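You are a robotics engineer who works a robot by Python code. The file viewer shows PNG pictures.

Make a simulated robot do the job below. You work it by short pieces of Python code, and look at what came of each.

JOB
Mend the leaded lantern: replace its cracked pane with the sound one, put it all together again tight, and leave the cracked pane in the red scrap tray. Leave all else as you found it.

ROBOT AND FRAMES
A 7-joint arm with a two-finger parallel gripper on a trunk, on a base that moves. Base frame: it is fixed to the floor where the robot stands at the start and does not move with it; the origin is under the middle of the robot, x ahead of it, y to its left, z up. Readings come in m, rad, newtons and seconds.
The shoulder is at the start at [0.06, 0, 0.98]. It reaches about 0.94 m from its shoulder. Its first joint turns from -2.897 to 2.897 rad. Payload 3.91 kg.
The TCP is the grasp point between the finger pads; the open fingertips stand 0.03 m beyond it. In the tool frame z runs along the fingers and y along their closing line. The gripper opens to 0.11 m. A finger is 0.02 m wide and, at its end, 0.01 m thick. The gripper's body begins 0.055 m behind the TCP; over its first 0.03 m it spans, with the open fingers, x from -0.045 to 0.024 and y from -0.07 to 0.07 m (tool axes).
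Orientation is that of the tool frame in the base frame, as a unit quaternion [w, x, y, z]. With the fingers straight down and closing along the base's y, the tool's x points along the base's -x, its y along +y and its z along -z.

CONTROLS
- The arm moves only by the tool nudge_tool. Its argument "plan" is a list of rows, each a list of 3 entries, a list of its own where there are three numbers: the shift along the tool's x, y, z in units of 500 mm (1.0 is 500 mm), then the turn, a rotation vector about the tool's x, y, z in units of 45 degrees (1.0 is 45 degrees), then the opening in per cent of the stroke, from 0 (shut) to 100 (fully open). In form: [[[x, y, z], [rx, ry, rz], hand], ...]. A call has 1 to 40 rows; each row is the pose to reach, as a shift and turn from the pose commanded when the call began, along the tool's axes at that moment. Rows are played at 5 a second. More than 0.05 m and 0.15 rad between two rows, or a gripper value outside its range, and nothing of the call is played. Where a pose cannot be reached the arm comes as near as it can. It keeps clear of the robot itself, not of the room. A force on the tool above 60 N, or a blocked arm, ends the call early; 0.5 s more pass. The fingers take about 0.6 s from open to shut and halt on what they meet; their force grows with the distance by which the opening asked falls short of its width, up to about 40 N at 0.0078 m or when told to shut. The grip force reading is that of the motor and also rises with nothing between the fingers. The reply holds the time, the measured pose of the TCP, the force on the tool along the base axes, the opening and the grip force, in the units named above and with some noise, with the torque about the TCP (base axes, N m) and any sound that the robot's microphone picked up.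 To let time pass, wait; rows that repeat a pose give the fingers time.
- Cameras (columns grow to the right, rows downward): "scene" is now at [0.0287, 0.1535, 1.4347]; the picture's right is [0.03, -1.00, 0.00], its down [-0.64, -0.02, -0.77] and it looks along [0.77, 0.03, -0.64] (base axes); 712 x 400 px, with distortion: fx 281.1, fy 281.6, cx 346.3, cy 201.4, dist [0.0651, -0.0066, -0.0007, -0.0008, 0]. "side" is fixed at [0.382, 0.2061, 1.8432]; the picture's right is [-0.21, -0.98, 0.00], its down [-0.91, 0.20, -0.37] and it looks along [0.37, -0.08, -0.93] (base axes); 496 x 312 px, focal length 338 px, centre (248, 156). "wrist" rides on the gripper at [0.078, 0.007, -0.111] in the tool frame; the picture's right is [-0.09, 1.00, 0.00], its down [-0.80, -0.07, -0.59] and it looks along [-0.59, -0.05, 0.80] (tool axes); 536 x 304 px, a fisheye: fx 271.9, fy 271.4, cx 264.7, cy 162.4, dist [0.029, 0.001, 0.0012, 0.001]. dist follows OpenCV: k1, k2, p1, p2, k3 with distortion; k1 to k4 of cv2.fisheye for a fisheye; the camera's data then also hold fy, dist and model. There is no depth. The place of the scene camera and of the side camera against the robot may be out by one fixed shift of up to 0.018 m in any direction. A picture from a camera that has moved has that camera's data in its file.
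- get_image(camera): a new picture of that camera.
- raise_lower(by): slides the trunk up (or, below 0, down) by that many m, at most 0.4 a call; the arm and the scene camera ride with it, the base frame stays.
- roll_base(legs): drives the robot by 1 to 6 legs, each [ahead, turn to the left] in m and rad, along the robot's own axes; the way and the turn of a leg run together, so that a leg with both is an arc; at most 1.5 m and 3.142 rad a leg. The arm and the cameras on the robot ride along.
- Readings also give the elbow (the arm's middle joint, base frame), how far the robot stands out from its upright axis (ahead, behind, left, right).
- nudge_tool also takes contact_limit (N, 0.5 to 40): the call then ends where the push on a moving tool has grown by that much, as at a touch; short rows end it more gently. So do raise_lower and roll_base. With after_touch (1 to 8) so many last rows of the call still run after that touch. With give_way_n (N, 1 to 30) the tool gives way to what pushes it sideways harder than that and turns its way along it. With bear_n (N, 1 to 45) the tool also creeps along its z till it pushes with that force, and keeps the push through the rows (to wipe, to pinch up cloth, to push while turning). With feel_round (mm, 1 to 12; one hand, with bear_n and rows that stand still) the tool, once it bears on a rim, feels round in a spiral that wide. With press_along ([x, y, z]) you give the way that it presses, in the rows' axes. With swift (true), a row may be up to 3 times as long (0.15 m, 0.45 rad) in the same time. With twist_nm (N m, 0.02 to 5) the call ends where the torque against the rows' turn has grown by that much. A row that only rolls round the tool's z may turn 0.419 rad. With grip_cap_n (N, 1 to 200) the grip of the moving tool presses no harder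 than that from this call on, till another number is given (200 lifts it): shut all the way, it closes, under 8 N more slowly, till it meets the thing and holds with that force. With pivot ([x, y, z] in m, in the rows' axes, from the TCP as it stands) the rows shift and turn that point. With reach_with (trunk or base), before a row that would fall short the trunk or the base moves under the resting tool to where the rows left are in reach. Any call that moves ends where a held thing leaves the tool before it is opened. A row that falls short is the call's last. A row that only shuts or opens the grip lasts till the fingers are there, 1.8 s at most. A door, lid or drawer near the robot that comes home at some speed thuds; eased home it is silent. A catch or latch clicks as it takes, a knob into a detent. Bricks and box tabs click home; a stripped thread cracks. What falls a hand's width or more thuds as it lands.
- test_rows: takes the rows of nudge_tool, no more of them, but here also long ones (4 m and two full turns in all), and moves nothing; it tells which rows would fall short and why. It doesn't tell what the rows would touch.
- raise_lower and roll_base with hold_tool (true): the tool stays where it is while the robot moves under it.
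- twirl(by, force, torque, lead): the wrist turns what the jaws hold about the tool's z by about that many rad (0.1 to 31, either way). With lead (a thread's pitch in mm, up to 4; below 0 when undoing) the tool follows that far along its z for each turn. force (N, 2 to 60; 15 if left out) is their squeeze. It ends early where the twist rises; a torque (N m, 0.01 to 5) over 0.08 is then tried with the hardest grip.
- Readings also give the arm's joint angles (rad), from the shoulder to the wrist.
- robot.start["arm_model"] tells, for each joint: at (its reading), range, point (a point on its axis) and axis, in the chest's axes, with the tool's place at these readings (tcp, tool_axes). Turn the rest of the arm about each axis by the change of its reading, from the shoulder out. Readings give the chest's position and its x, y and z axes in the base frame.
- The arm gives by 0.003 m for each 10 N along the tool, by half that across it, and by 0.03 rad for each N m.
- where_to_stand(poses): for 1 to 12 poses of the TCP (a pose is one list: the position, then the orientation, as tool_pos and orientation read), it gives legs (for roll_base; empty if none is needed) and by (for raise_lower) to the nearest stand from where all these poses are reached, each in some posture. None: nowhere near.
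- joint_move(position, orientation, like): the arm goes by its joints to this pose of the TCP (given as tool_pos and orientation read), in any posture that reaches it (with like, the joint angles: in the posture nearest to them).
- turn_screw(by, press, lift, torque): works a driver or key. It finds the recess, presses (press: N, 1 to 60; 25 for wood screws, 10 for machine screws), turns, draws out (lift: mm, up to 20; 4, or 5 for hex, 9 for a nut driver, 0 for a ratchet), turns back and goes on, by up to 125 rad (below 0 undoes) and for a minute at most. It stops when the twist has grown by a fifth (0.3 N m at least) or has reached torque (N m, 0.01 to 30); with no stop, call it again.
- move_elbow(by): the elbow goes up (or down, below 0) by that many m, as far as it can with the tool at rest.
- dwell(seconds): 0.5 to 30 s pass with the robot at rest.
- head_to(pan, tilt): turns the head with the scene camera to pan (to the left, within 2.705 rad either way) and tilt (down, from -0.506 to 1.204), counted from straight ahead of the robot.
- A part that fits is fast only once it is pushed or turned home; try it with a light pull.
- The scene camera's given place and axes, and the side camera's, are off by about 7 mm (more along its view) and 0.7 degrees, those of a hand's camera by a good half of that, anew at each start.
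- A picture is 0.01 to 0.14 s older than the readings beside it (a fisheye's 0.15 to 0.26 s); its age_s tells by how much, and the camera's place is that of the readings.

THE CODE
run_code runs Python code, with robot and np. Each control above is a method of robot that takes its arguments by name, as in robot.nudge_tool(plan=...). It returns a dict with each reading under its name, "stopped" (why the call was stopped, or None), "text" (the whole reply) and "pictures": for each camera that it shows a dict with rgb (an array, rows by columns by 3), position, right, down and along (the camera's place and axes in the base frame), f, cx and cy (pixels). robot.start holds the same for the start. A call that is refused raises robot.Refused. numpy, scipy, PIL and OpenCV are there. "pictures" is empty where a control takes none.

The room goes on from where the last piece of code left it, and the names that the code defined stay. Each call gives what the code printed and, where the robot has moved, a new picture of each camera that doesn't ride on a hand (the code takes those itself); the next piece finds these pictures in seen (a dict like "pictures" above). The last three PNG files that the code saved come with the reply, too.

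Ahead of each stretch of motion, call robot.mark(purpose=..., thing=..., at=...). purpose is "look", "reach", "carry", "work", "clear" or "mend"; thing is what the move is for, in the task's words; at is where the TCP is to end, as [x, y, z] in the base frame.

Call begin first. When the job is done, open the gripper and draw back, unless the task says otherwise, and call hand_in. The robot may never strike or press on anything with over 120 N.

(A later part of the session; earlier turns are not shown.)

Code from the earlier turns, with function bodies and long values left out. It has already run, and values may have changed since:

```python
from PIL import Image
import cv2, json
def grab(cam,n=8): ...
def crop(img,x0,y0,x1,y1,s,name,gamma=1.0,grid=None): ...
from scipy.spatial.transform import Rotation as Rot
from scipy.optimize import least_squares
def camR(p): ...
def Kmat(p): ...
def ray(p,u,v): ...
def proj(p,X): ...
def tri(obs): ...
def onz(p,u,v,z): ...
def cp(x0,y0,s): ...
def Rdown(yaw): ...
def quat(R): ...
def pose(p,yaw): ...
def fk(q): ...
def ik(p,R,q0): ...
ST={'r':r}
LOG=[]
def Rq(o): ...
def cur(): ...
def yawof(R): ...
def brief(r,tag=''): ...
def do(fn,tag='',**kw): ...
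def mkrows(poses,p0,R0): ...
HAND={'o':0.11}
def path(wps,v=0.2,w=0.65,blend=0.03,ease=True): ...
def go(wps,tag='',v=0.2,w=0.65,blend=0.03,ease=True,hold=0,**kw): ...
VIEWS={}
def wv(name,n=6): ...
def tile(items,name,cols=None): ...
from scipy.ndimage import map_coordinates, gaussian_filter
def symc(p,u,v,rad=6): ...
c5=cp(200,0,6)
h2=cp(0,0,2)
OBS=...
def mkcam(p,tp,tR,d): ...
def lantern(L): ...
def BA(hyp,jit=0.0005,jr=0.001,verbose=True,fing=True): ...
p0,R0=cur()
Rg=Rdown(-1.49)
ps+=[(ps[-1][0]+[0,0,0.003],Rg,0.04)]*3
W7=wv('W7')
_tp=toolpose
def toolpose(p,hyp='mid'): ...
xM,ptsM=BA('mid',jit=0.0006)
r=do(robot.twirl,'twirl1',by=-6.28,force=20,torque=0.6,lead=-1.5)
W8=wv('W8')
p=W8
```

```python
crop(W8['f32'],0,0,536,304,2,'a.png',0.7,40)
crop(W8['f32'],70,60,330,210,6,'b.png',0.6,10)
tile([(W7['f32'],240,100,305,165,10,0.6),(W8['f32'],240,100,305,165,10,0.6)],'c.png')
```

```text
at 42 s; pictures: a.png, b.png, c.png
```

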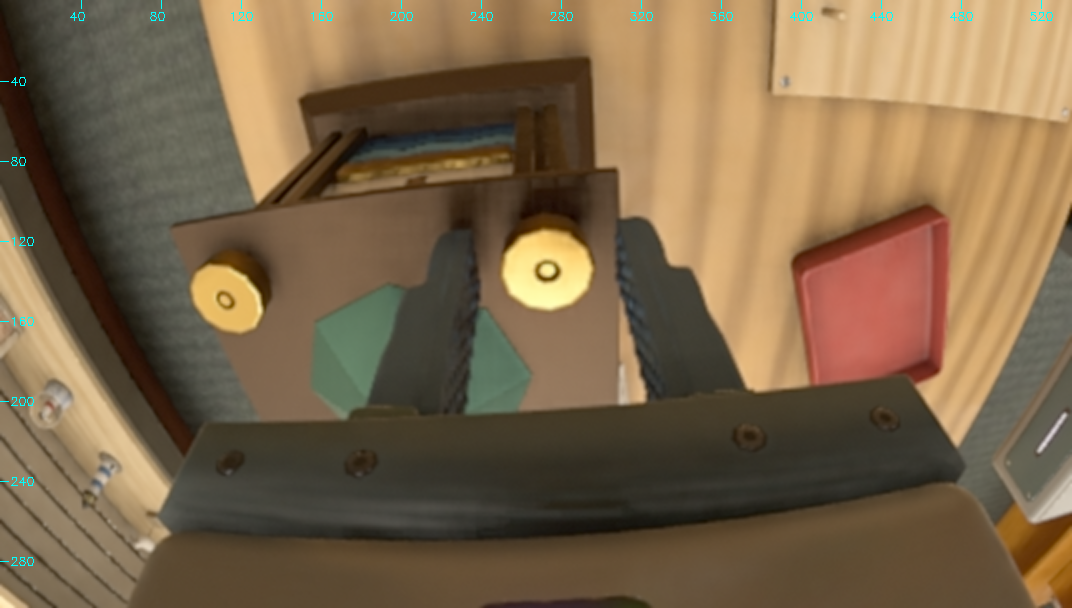

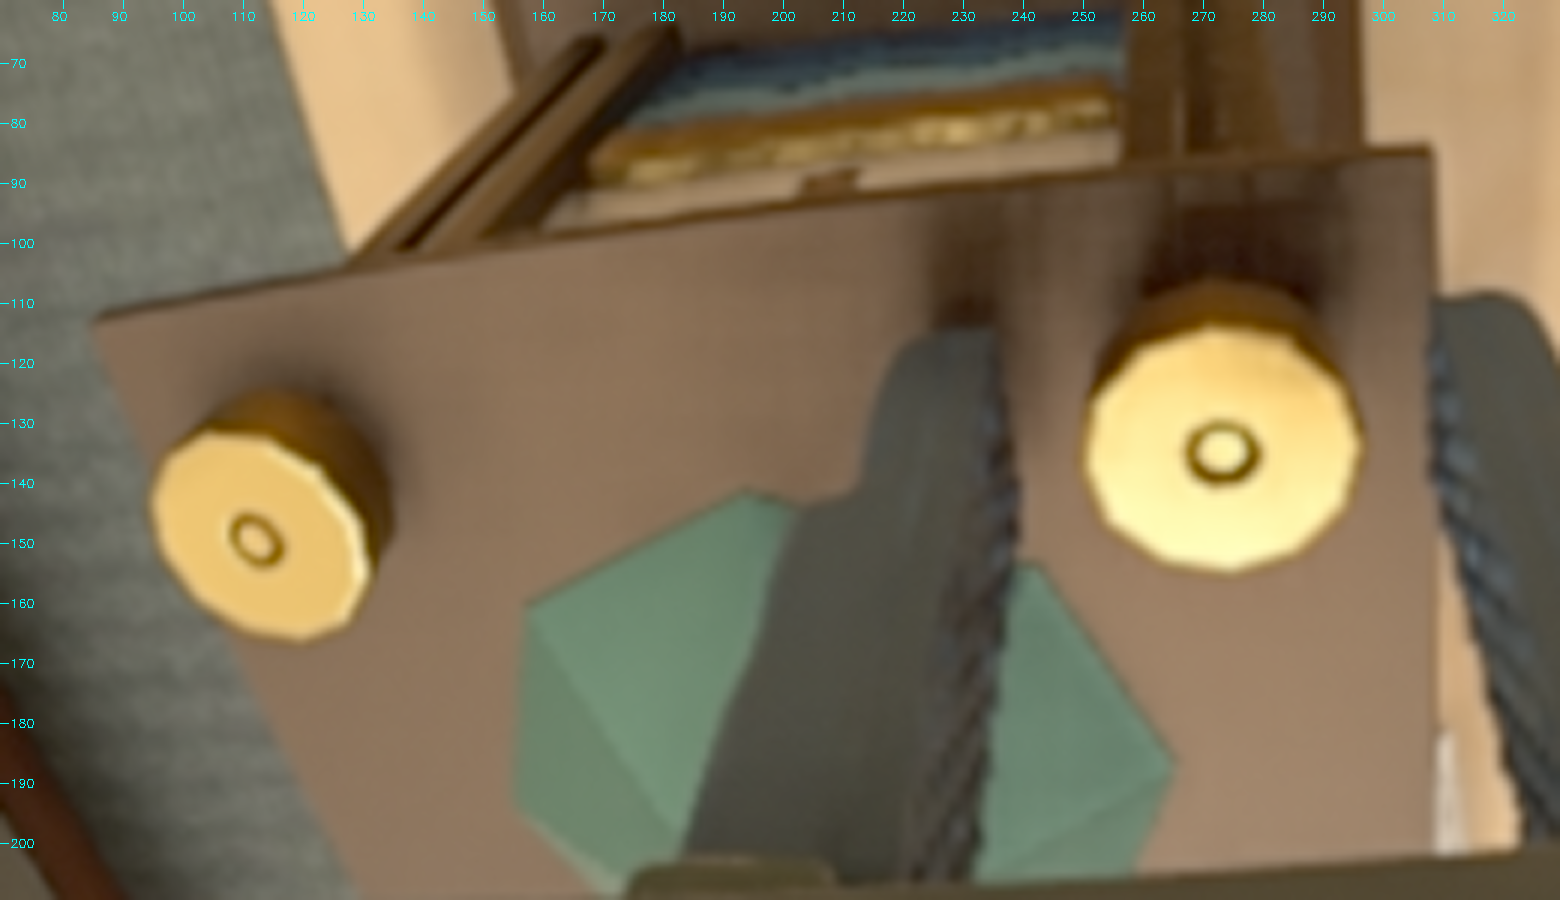

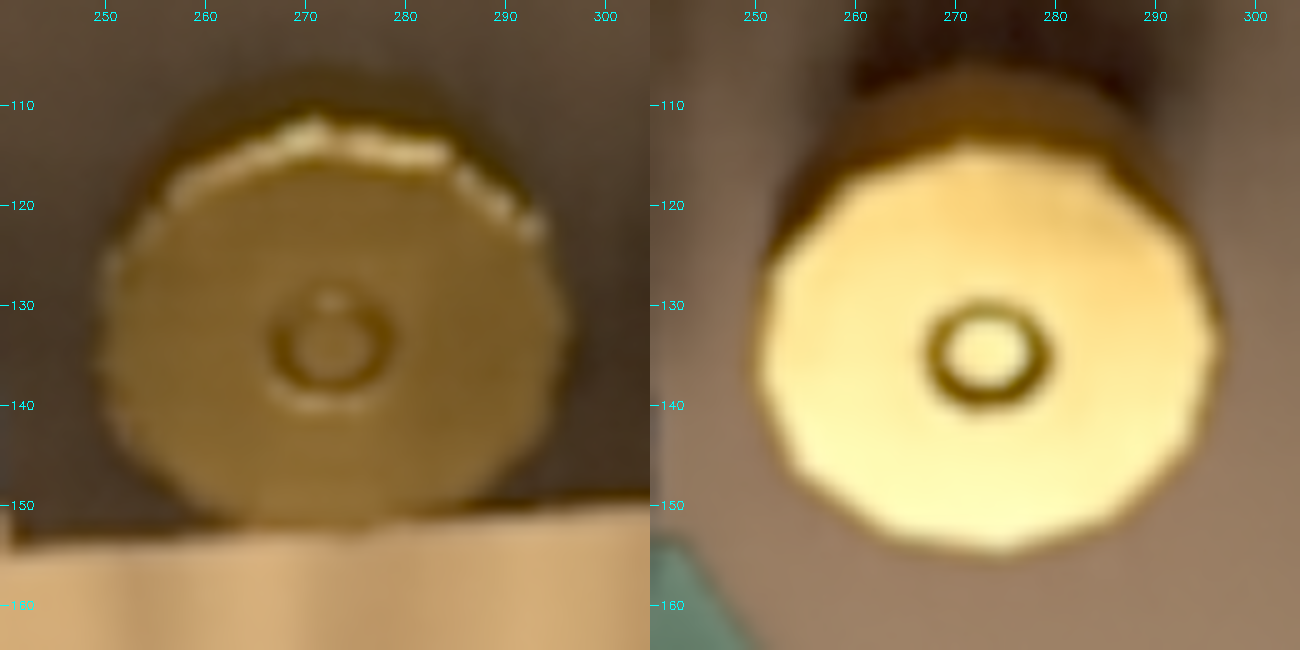

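```python
c8=cp(70,60,6)
OBS['W8']={'nutBR':symc(W8,*c8(256,540)),'roofFR':c8(1432,156),'roofBR':c8(92,324),'dR':c8(745,488),'dBR':c8(526,606),'dFR':c8(1038,563),'dF':c8(1177,763),'dB':c8(511,800),'boardBL':symc(W8,*c5(1157,244),3),'boardFL':h2(1064,113)}
xM,ptsM=BA('mid',jit=0.0006)
DC=xM[:6].copy(); LL=xM[6:14].copy()
def fitted(n):
    i=list(OBS).index(n); j=xM[17+6*i:23+6*i]; tp,tR=toolpose(VIEWS[n]); tp=tp+j[:3]; tR=Rot.from_rotvec(j[3:]).as_matrix()@tR
    return mkcam(VIEWS[n],tp,tR,DC),tp,tR
def axis_z(c,uv,xy):
    s=least_squares(lambda z:proj(c,[xy[0],xy[1],z[0]])[0]-uv,[1.026]); return s.x[0],s.fun
for n in('W4','W5','W6','W7','W8'):
    c,tp,tR=fitted(n); uv=OBS[n].get('nutFR') or symc(W8,273.2,135)
    print(n,uv,axis_z(c,np.array(uv),ptsM['nutFR']),axis_z(c,np.array(OBS[n]['nutBR']),ptsM['nutBR']),tp,tR.T@(ptsM['nutFR']-tp))
```

```text
mid cost 58.7 d [-0.0033 -0.0046  0.0031  0.0063 -0.0014  0.003 ] L [ 0.9062 -0.0321  0.0741  0.0498  0.0714  0.0418  1.0121  1.026 ] fing [0.0093 0.0006 0.0295]
   W4 (np.float64(0.42), array([0.3, 0. , 0.1]), array([0.1, 0. , 0.1]))
   W5 (np.float64(0.27), array([ 0. , -0.5,  0.4]), array([-0.2,  0.1, -0.3]))
   W3b (np.float64(0.52), array([-0.2, -0.1, -0.6]), array([-0.2,  0.3, -0.1]))
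   W2 (np.float64(0.26), array([0.5, 0.1, 2.5]), array([ 2.1, -1.5, -1.1]))
   W0 (np.float64(0.09), array([0.1, 0.2, 0.1]), array([ 0.1, -0.1,  0. ]))
   W6 (np.float64(0.48), array([-0.1,  0.5, -0.2]), array([-0.1,  0.2,  0.3]))
   W7 (np.float64(0.39), array([ 0.1,  0.3, -0.1]), array([ 0.1,  0.1, -0. ]))
   W8 (np.float64(0.21), array([-0.2, -0.5,  0.1]), array([-0.1,  0. ,  0.4]))
   f 0.2806068084539231
   {'nutFR': [0.8603, -0.0854, 1.026], 'boardBL': [0.7203, -0.112, 0.8588], 'boardBR': [0.7415, -0.3954, 0.8585], 'boardFL': [0.4764, -0.1289, 0.8563], 'boardFR': [0.4983, -0.416, 0.8536], 'socket': [0.5187, -0.388, 0.8678]}
W4 (np.float64(268.2625340582148), np.float64(99.35623305959336)) (np.float64(1.0265701148988988), array([ 0.1812, -0.0074])) (np.float64(1.0262835136217203), array([ 0.0088, -0.0005])) [ 0.8526 -0.0841  1.1137] [-0.0076 -0.0022  0.0877]
W5 (np.float64(280.64325528563114), np.float64(108.95047172269894)) (np.float64(1.0265087039928322), array([ 0.1383, -0.0181])) (np.float64(1.0259760122667774), array([-0.1405,  0.1497])) [ 0.8534 -0.0809  1.0892] [-0.0052  0.0062  0.0632]
W6 (np.float64(271.18080216788644), np.float64(121.41266186775702)) (np.float64(1.0240875034876573), array([ 0.1905, -0.0093])) (np.float64(1.025835647572737), array([ 0.1302, -0.1296])) [ 0.8606 -0.0844  1.0608] [-0.0008 -0.0005  0.0348]
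W7 (np.float64(272.5114817470232), np.float64(132.96305936621863)) (np.float64(1.0253215077585538), array([ 0.3973, -0.0209])) (np.float64(1.0260625513814188), array([ 0.0956, -0.0941])) [ 0.8602 -0.0865  1.0447] [0.0012 0.0002 0.0187]
W8 (np.float64(273.28464843394363), np.float64(134.81018185967878)) (np.float64(1.0263817739018108), array([-0.6943,  0.0327])) (np.float64(1.0263725914240205), array([0.0777, 0.0586])) [ 0.8602 -0.0857  1.0463] [-0.0003 -0.0001  0.0203]
at 42 s; pictures: none, as the robot has not moved
```

```python
r=do(robot.nudge_tool,'grip',plan=[[[0,0,0],[0,0,0],0]]*2); HAND['o']=0
Wa=wv('Wa')
r=do(robot.nudge_tool,'turn',plan=[[[0,0,0],[0,0,-k/10],0] for k in range(1,11)]+[[[0,0,0],[0,0,-1],0]]*2,twist_nm=0.9)
Wb=wv('Wb')
tile([(Wa['f32'],225,90,320,175,7,0.7),(Wb['f32'],225,90,320,175,7,0.7)],'c.png')
```

```text
grip t 42.5 stop None p [0.8599, -0.0843, 1.045] yaw 1.646 z-axis [0.001 0.001] F [0.2, 0.7, -0.6] T [0.01, -0.03, -0.01] open 0.0247 g 39.5 q7 -1.59
   extra {'mean force': [-0.38, 0.23, 0.35], "joints allow a turn about the tool's z of": [5.411, -1.745]}
turn t 45.0 stop None p [0.8595, -0.0845, 1.0452] yaw 2.430 z-axis [-0.     0.004] F [-4.0, 0.6, 0.9] T [-0.02, -0.03, -0.02] open 0.0247 g 40.4 q7 -2.279
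   extra {'mean force': [-3.52, -0.11, 0.2], "joints allow a turn about the tool's z of": [6.109, -1.047]}
at 45 s; pictures: scene, side, c.png
```

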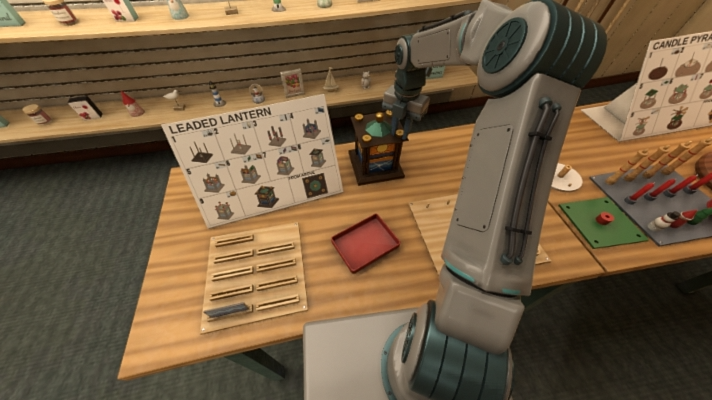

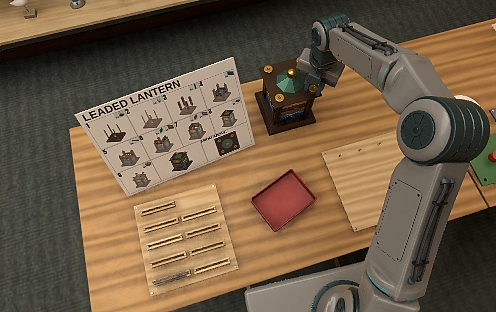

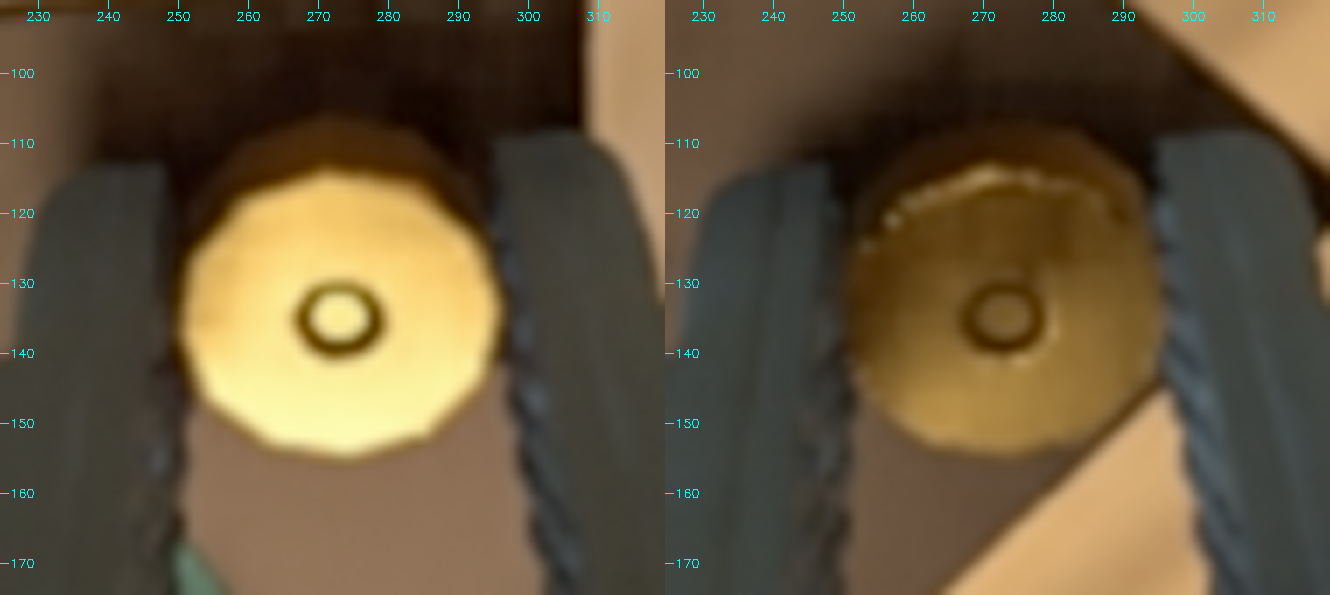

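```python
r=do(robot.twirl,'twirl2',by=-31,force=15,lead=-1.0)
print(r['text'])
W9=wv('W9')
p=W9;print(toolpose(p,'cam')[0],p['tp'])
crop(W9['f32'],0,0,536,304,2,'a.png',0.7,40)
crop(W9['f32'],200,50,350,190,8,'b.png',0.6,10)
```

```text
twirl2 t 115.3 stop None p [0.8601, -0.0861, 1.0476] yaw 3.142 z-axis [-0.01  -0.008] F [0.4, -0.3, 0.2] T [0.05, 0.0, -0.02] open 0.0392 g 0.1 q7 -2.923
   extra {'mean force': [-0.12, 0.05, 0.17], 'fingers rolled': -16.406, 'strokes': 6}
clock: 115.3
tool_pos: [0.8601, -0.0861, 1.0476]
orientation: [0.004, 1.0, 0.0, -0.005]
ft_force: [0.4, -0.3, 0.2]
mean force: [-0.12, 0.05, 0.17]
ft_torque: [0.05, 0.0, -0.02]
opening: 0.0392
gripper_force: 0.1
joint angles: [0.559, 0.805, 0.684, 1.419, -0.538, 1.119, -2.923]
elbow: [0.5359, -0.1335, 1.3792]
trunk travel left (down, up): [-0.582, 0.028]
robot x, y, heading: [0.2173, -0.0015, 0.001]
stands out: [0.749, 0.25, 0.258, 0.258]
chest position: [0.2164, -0.0005, 1.1373]
chest axes: [[1.0, 0.0012, -0.0001], [-0.0012, 1.0, 0.0], [0.0001, 0.0, 1.0]]
head pan, tilt: [-0.122, 0.918]
fingers rolled: -16.406
strokes: 6
[ 0.8609 -0.0848  1.0494] [ 0.8601 -0.0861  1.0476]
at 115 s; pictures: scene, side, a.png, b.png
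```

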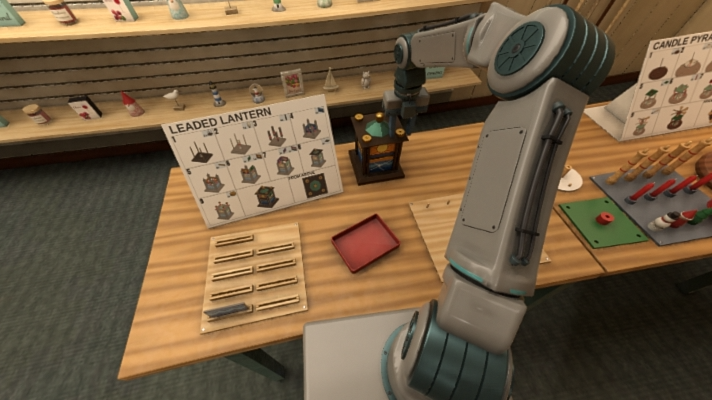

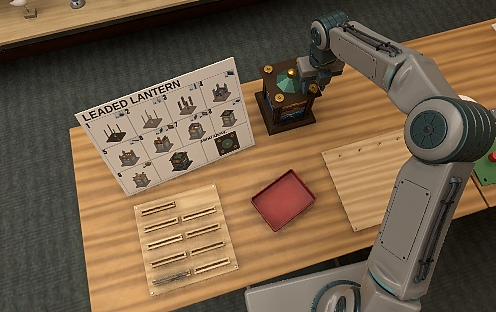

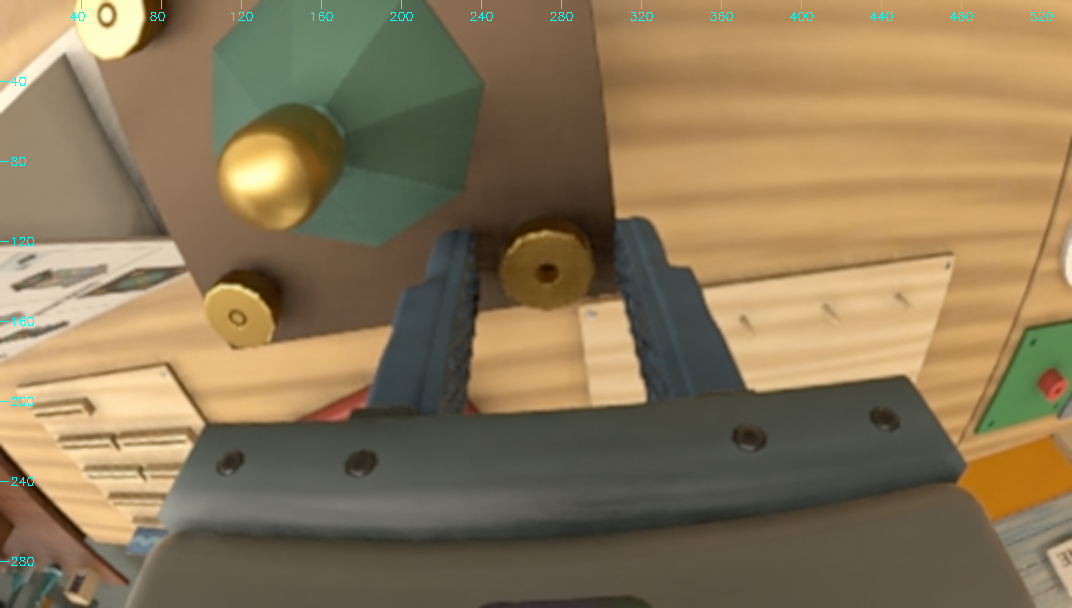

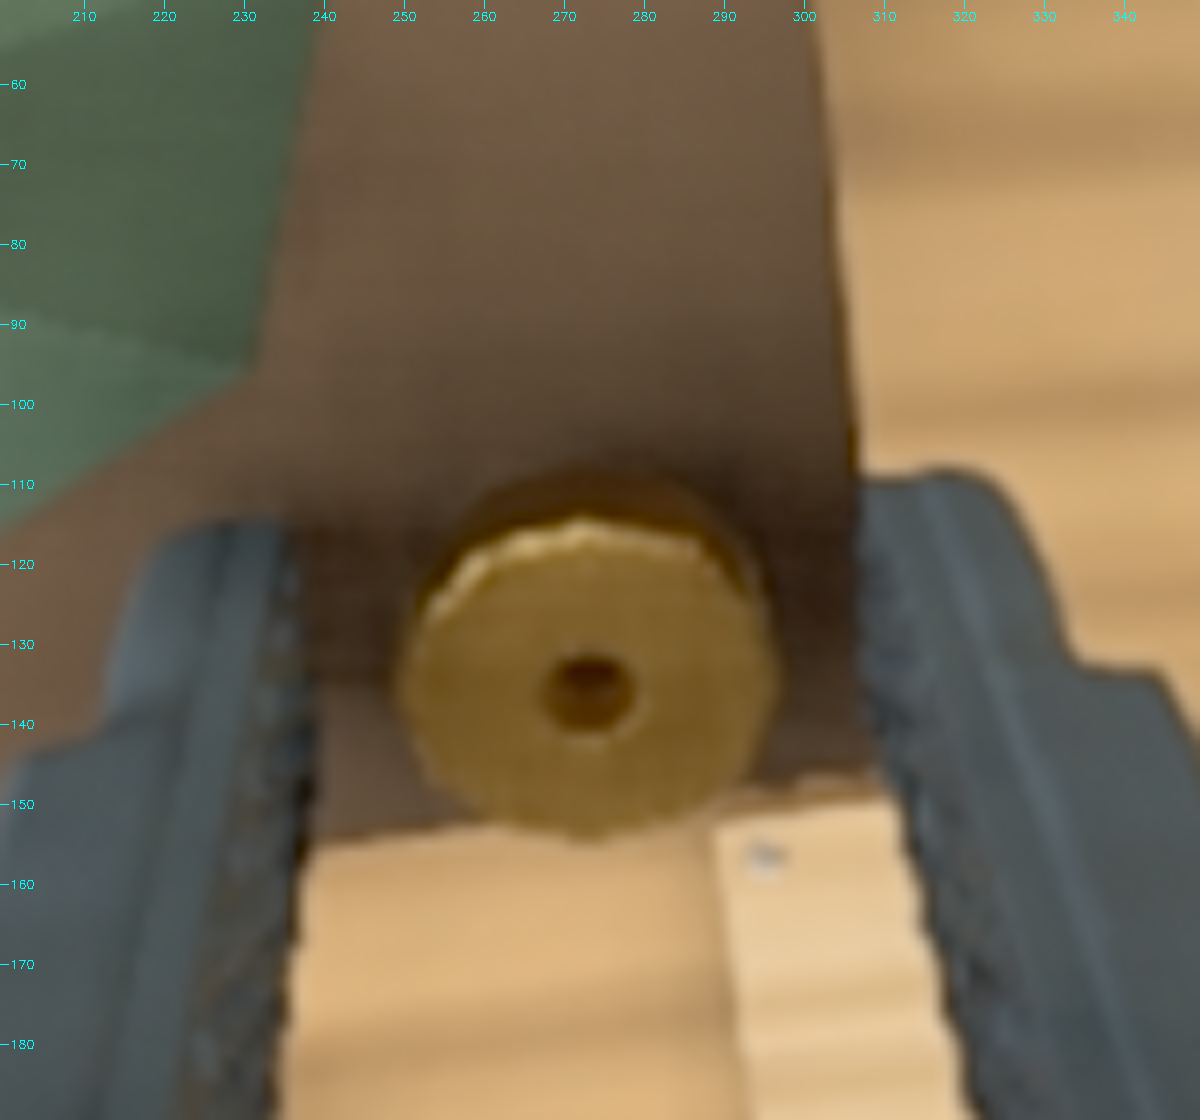

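```python
def nomcam(p):
    tp,tR=toolpose(p); return mkcam(p,tp,tR,DC)
def overlay(p,pts,name,x0=0,y0=0,x1=536,y1=304,s=2,g=0.7,cam=None):
    c=cam or nomcam(p); crop(p['f32'],x0,y0,x1,y1,s,name,g,20 if s>3 else 40); a=np.array(Image.open(name))
    for k,X in (pts.items() if isinstance(pts,dict) else enumerate(pts)):
        u,v=proj(c,X)[0]; U,V=int(round((u-x0+.5)*s)),int(round((v-y0+.5)*s))
        if 0<=U<a.shape[1] and 0<=V<a.shape[0]: cv2.drawMarker(a,(U,V),(255,0,255),cv2.MARKER_CROSS,9,1)
    Image.fromarray(a).save(name)
overlay(W9,ptsM,'a.png',30,0,330,200,5)
```

```text
at 115 s; pictures: a.png
```

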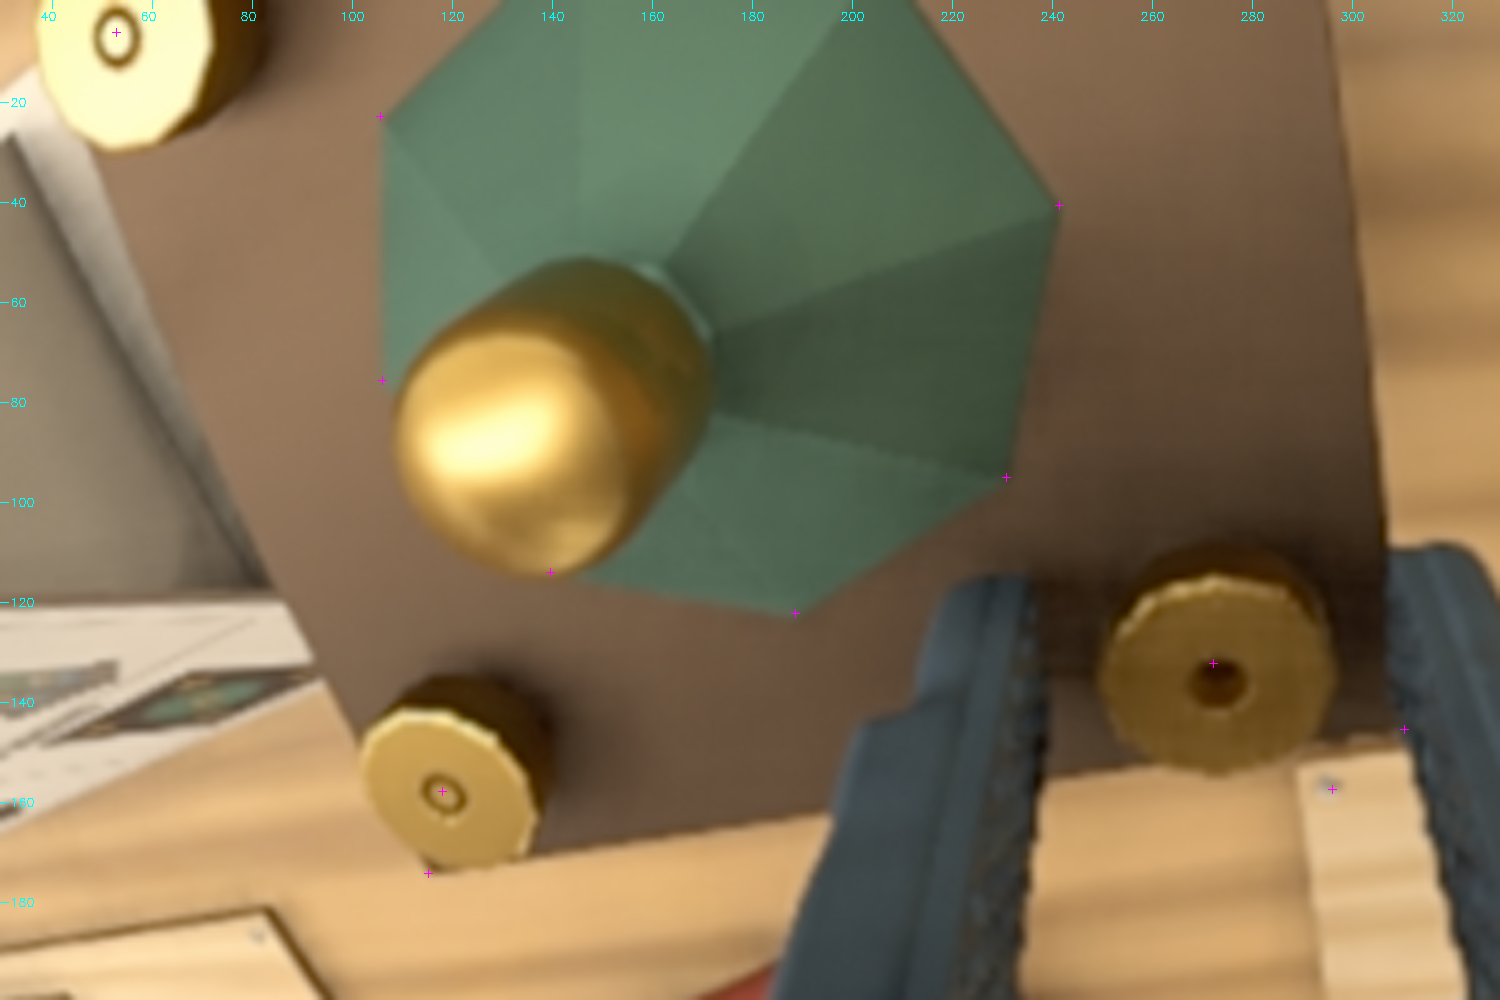

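```python
def roll_to(yaw,pos=None,o=None,tag='roll',via=None):
    """turn about the tool's z to an unwrapped yaw (tracked by q7), staying in place"""
    p0,R0=cur(); y0=uyaw(); n=max(int(np.ceil(abs(yaw-y0)/0.36))+1,2)
    o=HAND['o'] if o is None else o
    s=np.linspace(0,1,n+1)[1:]; 
    rows=[[[0,0,0],[0,0,float(-(yaw-y0)*k/(np.pi/4))],o/0.11*100] for k in s]
    HAND['o']=o
    return do(robot.nudge_tool,tag,plan=rows)
def uyaw():
    y=yawof(cur()[1]); q=ST['r']['joint angles']; g=-q[6]-0.2*q[0]
    return y+2*np.pi*round((g-y)/(2*np.pi))
print(uyaw())
HAND['o']=0.039
r=roll_to(-1.49)
r=do(robot.twirl,'twirl3',by=-31,force=15,lead=-1.0)
print(r['text'])
W10=wv('W10')
p=W10;print(toolpose(p,'cam')[0],p['tp'])
overlay(W10,ptsM,'a.png',130,20,400,200,5)
```

```text
3.1415526532298115
roll t 118.5 stop None p [0.8598, -0.0862, 1.049] yaw -1.494 z-axis [-0.011 -0.003] F [-0.8, 0.3, -0.2] T [-0.01, -0.02, 0.01] open 0.0392 g 0.1 q7 1.159
   extra {"joints allow a turn about the tool's z of": [2.269, -4.887]}
twirl3 t 129.4 stop it has come off its thread and is still held p [0.8596, -0.0856, 1.0522] yaw 3.052 z-axis [-0.014 -0.007] F [-0.5, 0.5, -0.3] T [0.02, 0.02, 0.02] open 0.0251 g 11.8 q7 -2.847
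   extra {'fingers rolled': -4.538, 'strokes': 2}
clock: 129.4
tool_pos: [0.8596, -0.0856, 1.0522]
orientation: [0.004, 0.999, -0.045, -0.007]
ft_force: [-0.5, 0.5, -0.3]
ft_torque: [0.02, 0.02, 0.02]
opening: 0.0251
gripper_force: 11.8
joint angles: [0.55, 0.794, 0.668, 1.41, -0.518, 1.127, -2.847]
elbow: [0.5367, -0.1305, 1.3825]
trunk travel left (down, up): [-0.582, 0.028]
robot x, y, heading: [0.2173, -0.0015, 0.001]
stands out: [0.749, 0.25, 0.258, 0.258]
chest position: [0.2164, -0.0005, 1.1373]
chest axes: [[1.0, 0.0011, -0.0001], [-0.0011, 1.0, 0.0], [0.0001, 0.0, 1.0]]
head pan, tilt: [-0.122, 0.918]
fingers rolled: -4.538
strokes: 2
stopped: it has come off its thread and is still held
[ 0.8592 -0.0852  1.0553] [ 0.8596 -0.0856  1.0522]
at 129 s; pictures: scene, side, a.png
```

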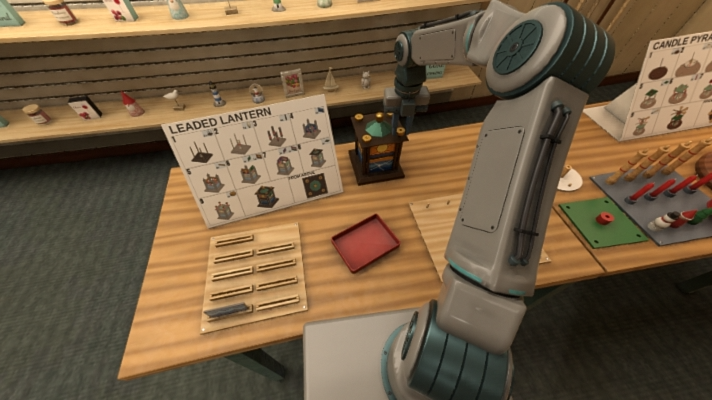

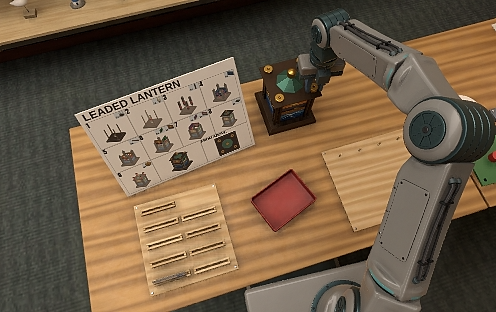

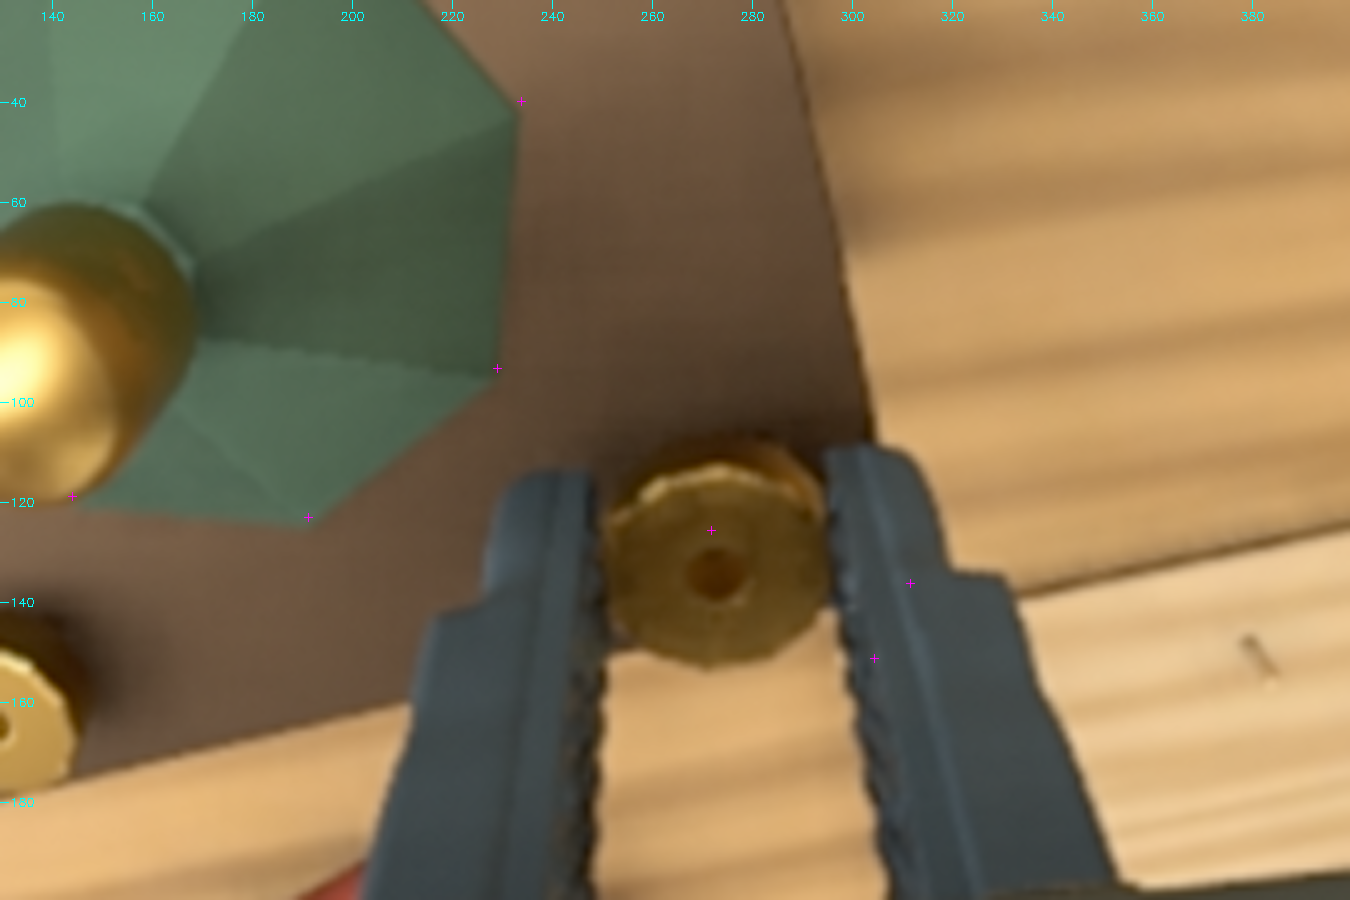

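```python
YL=0.074
eu=np.array([np.cos(YL),np.sin(YL),0]);ev=np.array([-np.sin(YL),np.cos(YL),0]);ez=np.array([0,0,1.])
B0=np.array([0.7203,-0.112,0.0])
def board(u,v,z): return B0+u*eu+v*ev+z*ez
def gop(wps,tag='',v=0.22,w=0.68,blend=0.03,hold=0,**kw):
    """like go, but waypoints carry an unwrapped yaw: (pos,yaw or None,opening or None)"""
    y=uyaw(); p,_=cur(); o=HAND['o']; out=[]
    for P,Y,O in wps:
        P=np.array(P,float); Y=y if Y is None else Y; O=o if O is None else O
        n=int(abs(Y-y)//2.5)+1
        for k in range(1,n+1): out.append((p+(P-p)*k/n,Rdown(y+(Y-y)*k/n),o+(O-o)*k/n))
        p,y,o=P,Y,O
    p0,R0=cur(); ps=path(out,v,w,blend); ps=ps+[ps[-1]]*hold
    # split so that no call turns by more than ~3 rad or has more than 40 rows
    while ps:
        p0,R0=cur() if 'base' not in locals() else base
        k=0; acc=0; Rp=R0
        while k<len(ps) and k<40:
            acc+=np.linalg.norm(Rot.from_matrix(Rp.T@ps[k][1]).as_rotvec()); Rp=ps[k][1]
            k+=1
        rows=mkrows(ps[:k],p0,R0)
        # unwrap the turn vectors
        prev=np.zeros(3)
        for rw in rows:
            rv=np.array(rw[1])*np.pi/4; a=np.linalg.norm(rv)
            if a>1e-6:
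                alt=rv*(1-2*np.pi/a)
                if np.linalg.norm(alt-prev)<np.linalg.norm(rv-prev): rv=alt
            prev=rv; rw[1]=[float(x) for x in rv/(np.pi/4)]
        r=do(robot.nudge_tool,tag,plan=rows,**kw); HAND['o']=ps[k-1][2]
        if r['stopped']: return r
        base=(ps[k-1][0],ps[k-1][1]); ps=ps[k:]
    return r
def lower(dz,lim=2.0,step=0.004,dxy=(0,0),tag='lower',R=None,**kw):
    p0,R0=cur(); n=int(np.ceil(dz/step)); R=Rdown(yawof(R0)) if R is None else R
    ps=[(p0+[dxy[0]*min(k/2,1),dxy[1]*min(k/2,1),-dz*k/n],R,HAND['o']) for k in range(1,n+1)]
    return do(robot.nudge_tool,tag,plan=mkrows(ps,p0,R0),contact_limit=lim,**kw)
NUTSPOT={'FR':(-0.065,-0.04),'BR':(-0.065,-0.105),'FL':(-0.065,-0.17),'BL':(-0.065,-0.235)}
NUTREST={}
HAND['o']=0.0
p0,_=cur(); tgt=board(*NUTSPOT['FR'],0.902)
robot.mark(purpose='carry',thing='front right thumb nut to the parts board',at=[float(tgt[0]),float(tgt[1]),0.89])
r=gop([(p0+[0,0,0.028],None,0),([0.76,-0.13,1.07],2.2,0),(tgt+[0,0,0.04],1.1,0),(tgt,1.0,0)],'carry FR',blend=0.012,grip_cap_n=20)
r=lower(0.022); print(r['text'])
Wn=wv('nutFR_down'); overlay(Wn,ptsM,'a.png')
```

```text
carry FR t 133.5 stop None p [0.6576, -0.1574, 0.9034] yaw 0.994 z-axis [ 0.001 -0.002] F [-0.2, 1.0, -0.3] T [-0.02, 0.01, 0.0] open 0.0249 g 19.2 q7 -1.21
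   extra {"joints allow a turn about the tool's z of": [5.411, -2.618]}
lower t 135.0 stop stopped in row 5: the force on the tool changed by as much as was asked; the commanded pose now lies on the row's line, as far along as the tool got p [0.6591, -0.1544, 0.8907] yaw 0.997 z-axis [ 0.003 -0.001] F [0.3, -0.2, 0.5] T [-0.02, -0.01, 0.02] open 0.0249 g 18.7 q7 -1.199
   extra {"joints allow a turn about the tool's z of": [5.411, -2.618], 'stopped in row 5': "the force on the tool changed by as much as was asked; the commanded pose now lies on the row's line, as far along as the tool got"}
clock: 135.0
tool_pos: [0.6591, -0.1544, 0.8907]
orientation: [0.001, -0.478, 0.878, -0.001]
ft_force: [0.3, -0.2, 0.5]
ft_torque: [-0.02, -0.01, 0.02]
opening: 0.0249
gripper_force: 18.7
joint angles: [0.48, 0.665, 0.108, 2.147, -0.201, 0.339, -1.199]
elbow: [0.513, -0.1174, 1.4115]
joints allow a turn about the tool's z of: [5.411, -2.618]
trunk travel left (down, up): [-0.582, 0.028]
robot x, y, heading: [0.2174, -0.0015, 0.001]
stands out: [0.503, 0.25, 0.258, 0.258]
chest position: [0.2163, -0.0005, 1.1372]
chest axes: [[1.0, 0.0012, 0.0], [-0.0012, 1.0, 0.0], [0.0, 0.0, 1.0]]
head pan, tilt: [-0.122, 0.918]
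stopped in row 5: the force on the tool changed by as much as was asked; the commanded pose now lies on the row's line, as far along as the tool got
at 135 s; pictures: scene, side, a.png
```

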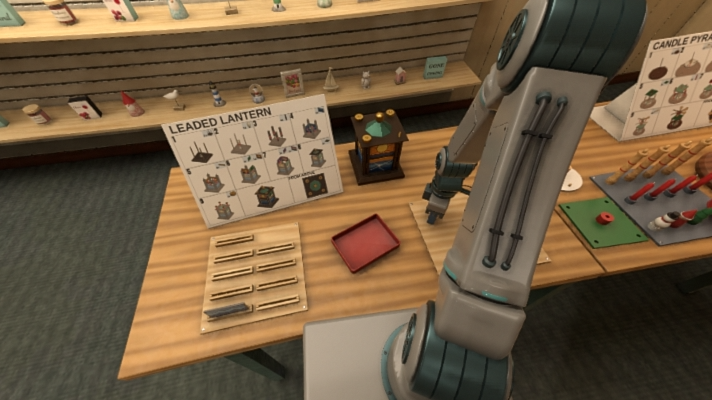

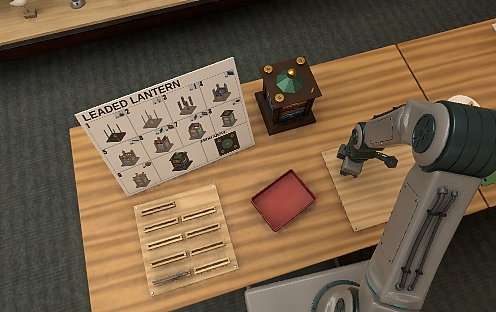

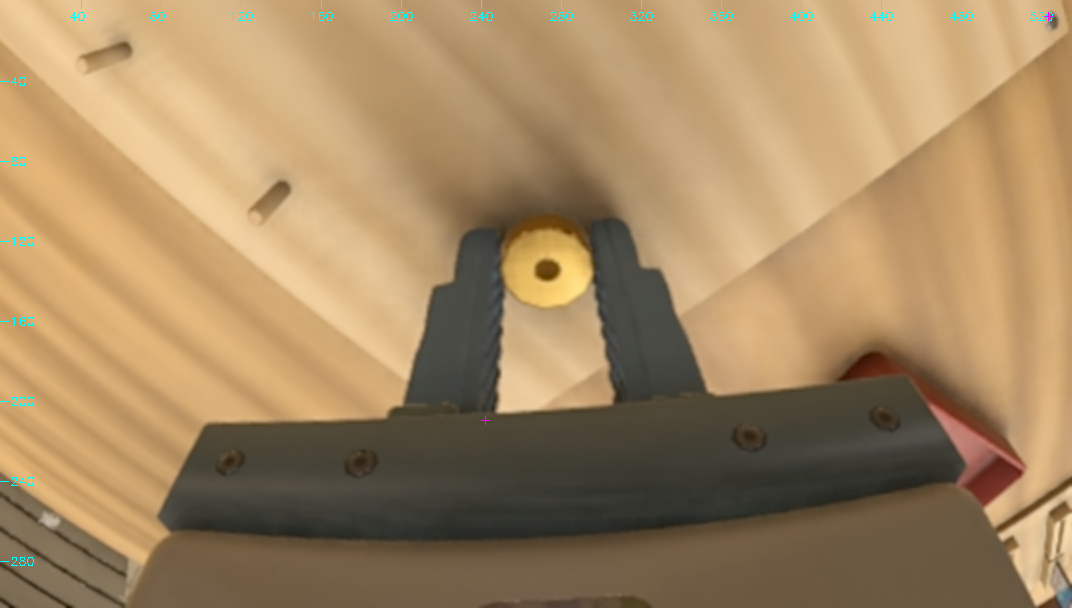

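```python
def meas():
    r=ST['r']; p=robot.get_image(camera='wrist')['pictures']['wrist']; p=dict(p); p['tp']=np.array(r['tool_pos'],float); p['tR']=Rq(r['orientation']); return toolpose(p)
def rawcur():
    r=ST['r']; return np.array(r['tool_pos'],float),Rq(r['orientation'])
CMD={'p':meas()[0],'R':meas()[1]}
def cur(): return CMD['p'].copy(),CMD['R'].copy()
def wv(name,n=6):
    p=grab('wrist',n); p['tp'],p['tR']=rawcur(); p['open']=ST['r']['opening']; VIEWS[name]=p; return p
def do(fn,tag='',**kw):
    r=fn(**kw); ST['r']=r; LOG.append((tag,{k:v for k,v in r.items() if k!='pictures'}))
    mp,mR=meas(); p,R=cur(); touched=any('touch' in k or 'stopped in' in k for k in r)
    if 'plan' in kw and not r['stopped'] and not touched and not any(k in kw for k in('give_way_n','bear_n')):
        s,rv,_=kw['plan'][-1]; p=p+R@(np.array(s)*0.5); R=R@Rot.from_rotvec(np.array(rv)*np.pi/4).as_matrix()
    elif 'plan' in kw and not any(k in kw for k in('give_way_n','bear_n')):
        # somewhere on the rows' line
        pts=[p]+[p+R@(np.array(rw[0])*0.5) for rw in kw['plan']]; Rs=[R]+[R@Rot.from_rotvec(np.array(rw[1])*np.pi/4).as_matrix() for rw in kw['plan']]
        i=int(np.argmin([np.linalg.norm(q-mp)+0.02*np.linalg.norm(Rot.from_matrix(Q.T@mR).as_rotvec()) for q,Q in zip(pts,Rs)])); p,R=pts[i].copy(),Rs[i]
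        p[2]=mp[2]; R=R@Rot.from_rotvec([0,0,Rot.from_matrix(R.T@mR).as_rotvec()[2]]).as_matrix()
    elif 'seconds' in kw: pass
    else:
        if 'plan' in kw: p=mp.copy(); R=mR
        else:
            p[2]=mp[2]; R=R@Rot.from_rotvec([0,0,-(yawof(mR)-yawof(R))]).as_matrix()
    e=mp-p; er=Rot.from_matrix(mR@R.T).as_rotvec()
    F=np.linalg.norm(r['ft_force'])
    g=1.0 if (np.linalg.norm(e)>0.006 or np.linalg.norm(er)>0.03) else (0.35 if F<3 else 0.0)
    CMD['p']=p+g*e; CMD['R']=Rot.from_rotvec(g*er).as_matrix()@R
    print(f"{tag}: t={r['clock']} mid={mp} e={(e*1000).round(1)} yaw={yawof(mR):.3f} tilt={mR[:2,2].round(3)} F={r.get('mean force',r['ft_force'])} T={r['ft_torque']} open={r['opening']} g={r['gripper_force']} q7={r['joint angles'][6]}")
    if r['stopped']: print('    STOP:',r['stopped'][:150])
    ex={k:v for k,v in r.items() if k not in robot.start and k not in('mean force',"joints allow a turn about the tool's z of") and not k.startswith('stopped in')}
    if ex: print('    extra',ex)
    return r
def findring(p,X,rad=6,win=7):
    c=nomcam(p); u0,v0=proj(c,X)[0]; g=gaussian_filter(p['f32'].mean(2),0.6); best=None
    px=272/np.linalg.norm(np.array(X)-c['position']); th=np.linspace(0,2*np.pi,24,endpoint=False)
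    ringpts=lambda r_: proj(c,np.array(X)+r_*np.stack([np.cos(th),np.sin(th),0*th],1))-[u0,v0]
    r1,r2=ringpts(0.0024),ringpts(0.0048)
    for du in np.arange(-win,win+.1,.5):
        for dv in np.arange(-win,win+.1,.5):
            a=map_coordinates(g,[v0+dv+r1[:,1],u0+du+r1[:,0]],order=1);b=map_coordinates(g,[v0+dv+r2[:,1],u0+du+r2[:,0]],order=1)
            s=np.mean(b-a)-0.7*np.std(b-a)
            if best is None or s>best[0]: best=(s,u0+du,v0+dv)
    u,v=symc(p,best[1],best[2],max(4,px*0.0036))
    if np.hypot(u-best[1],v-best[2])>1.5: u,v=best[1:]
    return (u,v),onz(c,u,v,X[2])
for n,k in(('W4','nutFR'),('W5','nutFR'),('W6','nutFR'),('W7','nutFR'),('W8','nutBR')): print(n,findring(VIEWS[n],ptsM[k]),ptsM[k])
NUTREST['FR']=meas()
N=ptsM['nutBR']; p0,_=cur()
robot.mark(purpose='clear',thing='front right thumb nut',at=[float(p0[0]),float(p0[1]),0.93])
r=do(robot.nudge_tool,'open',plan=[[[0,0,0],[0,0,0],0.04/0.11*100]]); HAND['o']=0.04
robot.mark(purpose='reach',thing='rear right thumb nut',at=[float(N[0]),float(N[1]),1.045])
r=gop([(p0+[0,0,0.05],0.9,None),([0.76,-0.14,1.085],0.0,None),([N[0],N[1],1.088],-1.3,None),([N[0],N[1],1.060],-1.49,None)],'to BR',blend=0.015,hold=2)
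Wn=wv('BR_top'); uv,X=findring(Wn,N); print(uv,X,(X-N)*1000)
overlay(Wn,ptsM,'a.png',130,20,400,200,5)
```

```text
W4 ((np.float64(268.26446741645145), np.float64(99.37995646281185)), array([ 0.8602, -0.0856,  1.026 ])) [ 0.8603 -0.0854  1.026 ]
W5 ((np.float64(280.62190062721277), np.float64(108.90149947057775)), array([ 0.8602, -0.0849,  1.026 ])) [ 0.8603 -0.0854  1.026 ]
W6 ((np.float64(270.9807728478744), np.float64(123.17470447762705)), array([ 0.8601, -0.0862,  1.026 ])) [ 0.8603 -0.0854  1.026 ]
W7 ((np.float64(272.7631119984588), np.float64(134.42044339143453)), array([ 0.8601, -0.0863,  1.026 ])) [ 0.8603 -0.0854  1.026 ]
W8 ((np.float64(112.17595588977561), np.float64(149.7039343958173)), array([ 0.96  , -0.0774,  1.026 ])) [ 0.9595 -0.078   1.026 ]
open: t=135.6 mid=[ 0.6593 -0.1556  0.8908] e=[ 0.3 -0.3 -0.6] yaw=0.997 tilt=[ 0.001 -0.001] F=[0.1, -0.16, 0.41] T=[0.0, 0.0, 0.0] open=0.0396 g=0.0 q7=-1.197
to BR: t=140.3 mid=[ 0.9592 -0.078   1.0625] e=[-0.4  0.1  2.5] yaw=-1.491 tilt=[-0.002 -0.   ] F=[-0.34, -0.22, -0.21] T=[0.01, -0.02, 0.0] open=0.0396 g=0.0 q7=1.258
(np.float64(272.4063656568083), np.float64(119.47543781505237)) [ 0.9593 -0.0774  1.026 ] [-0.2056  0.6358  0.    ]
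at 140 s; pictures: scene, side, a.png
```

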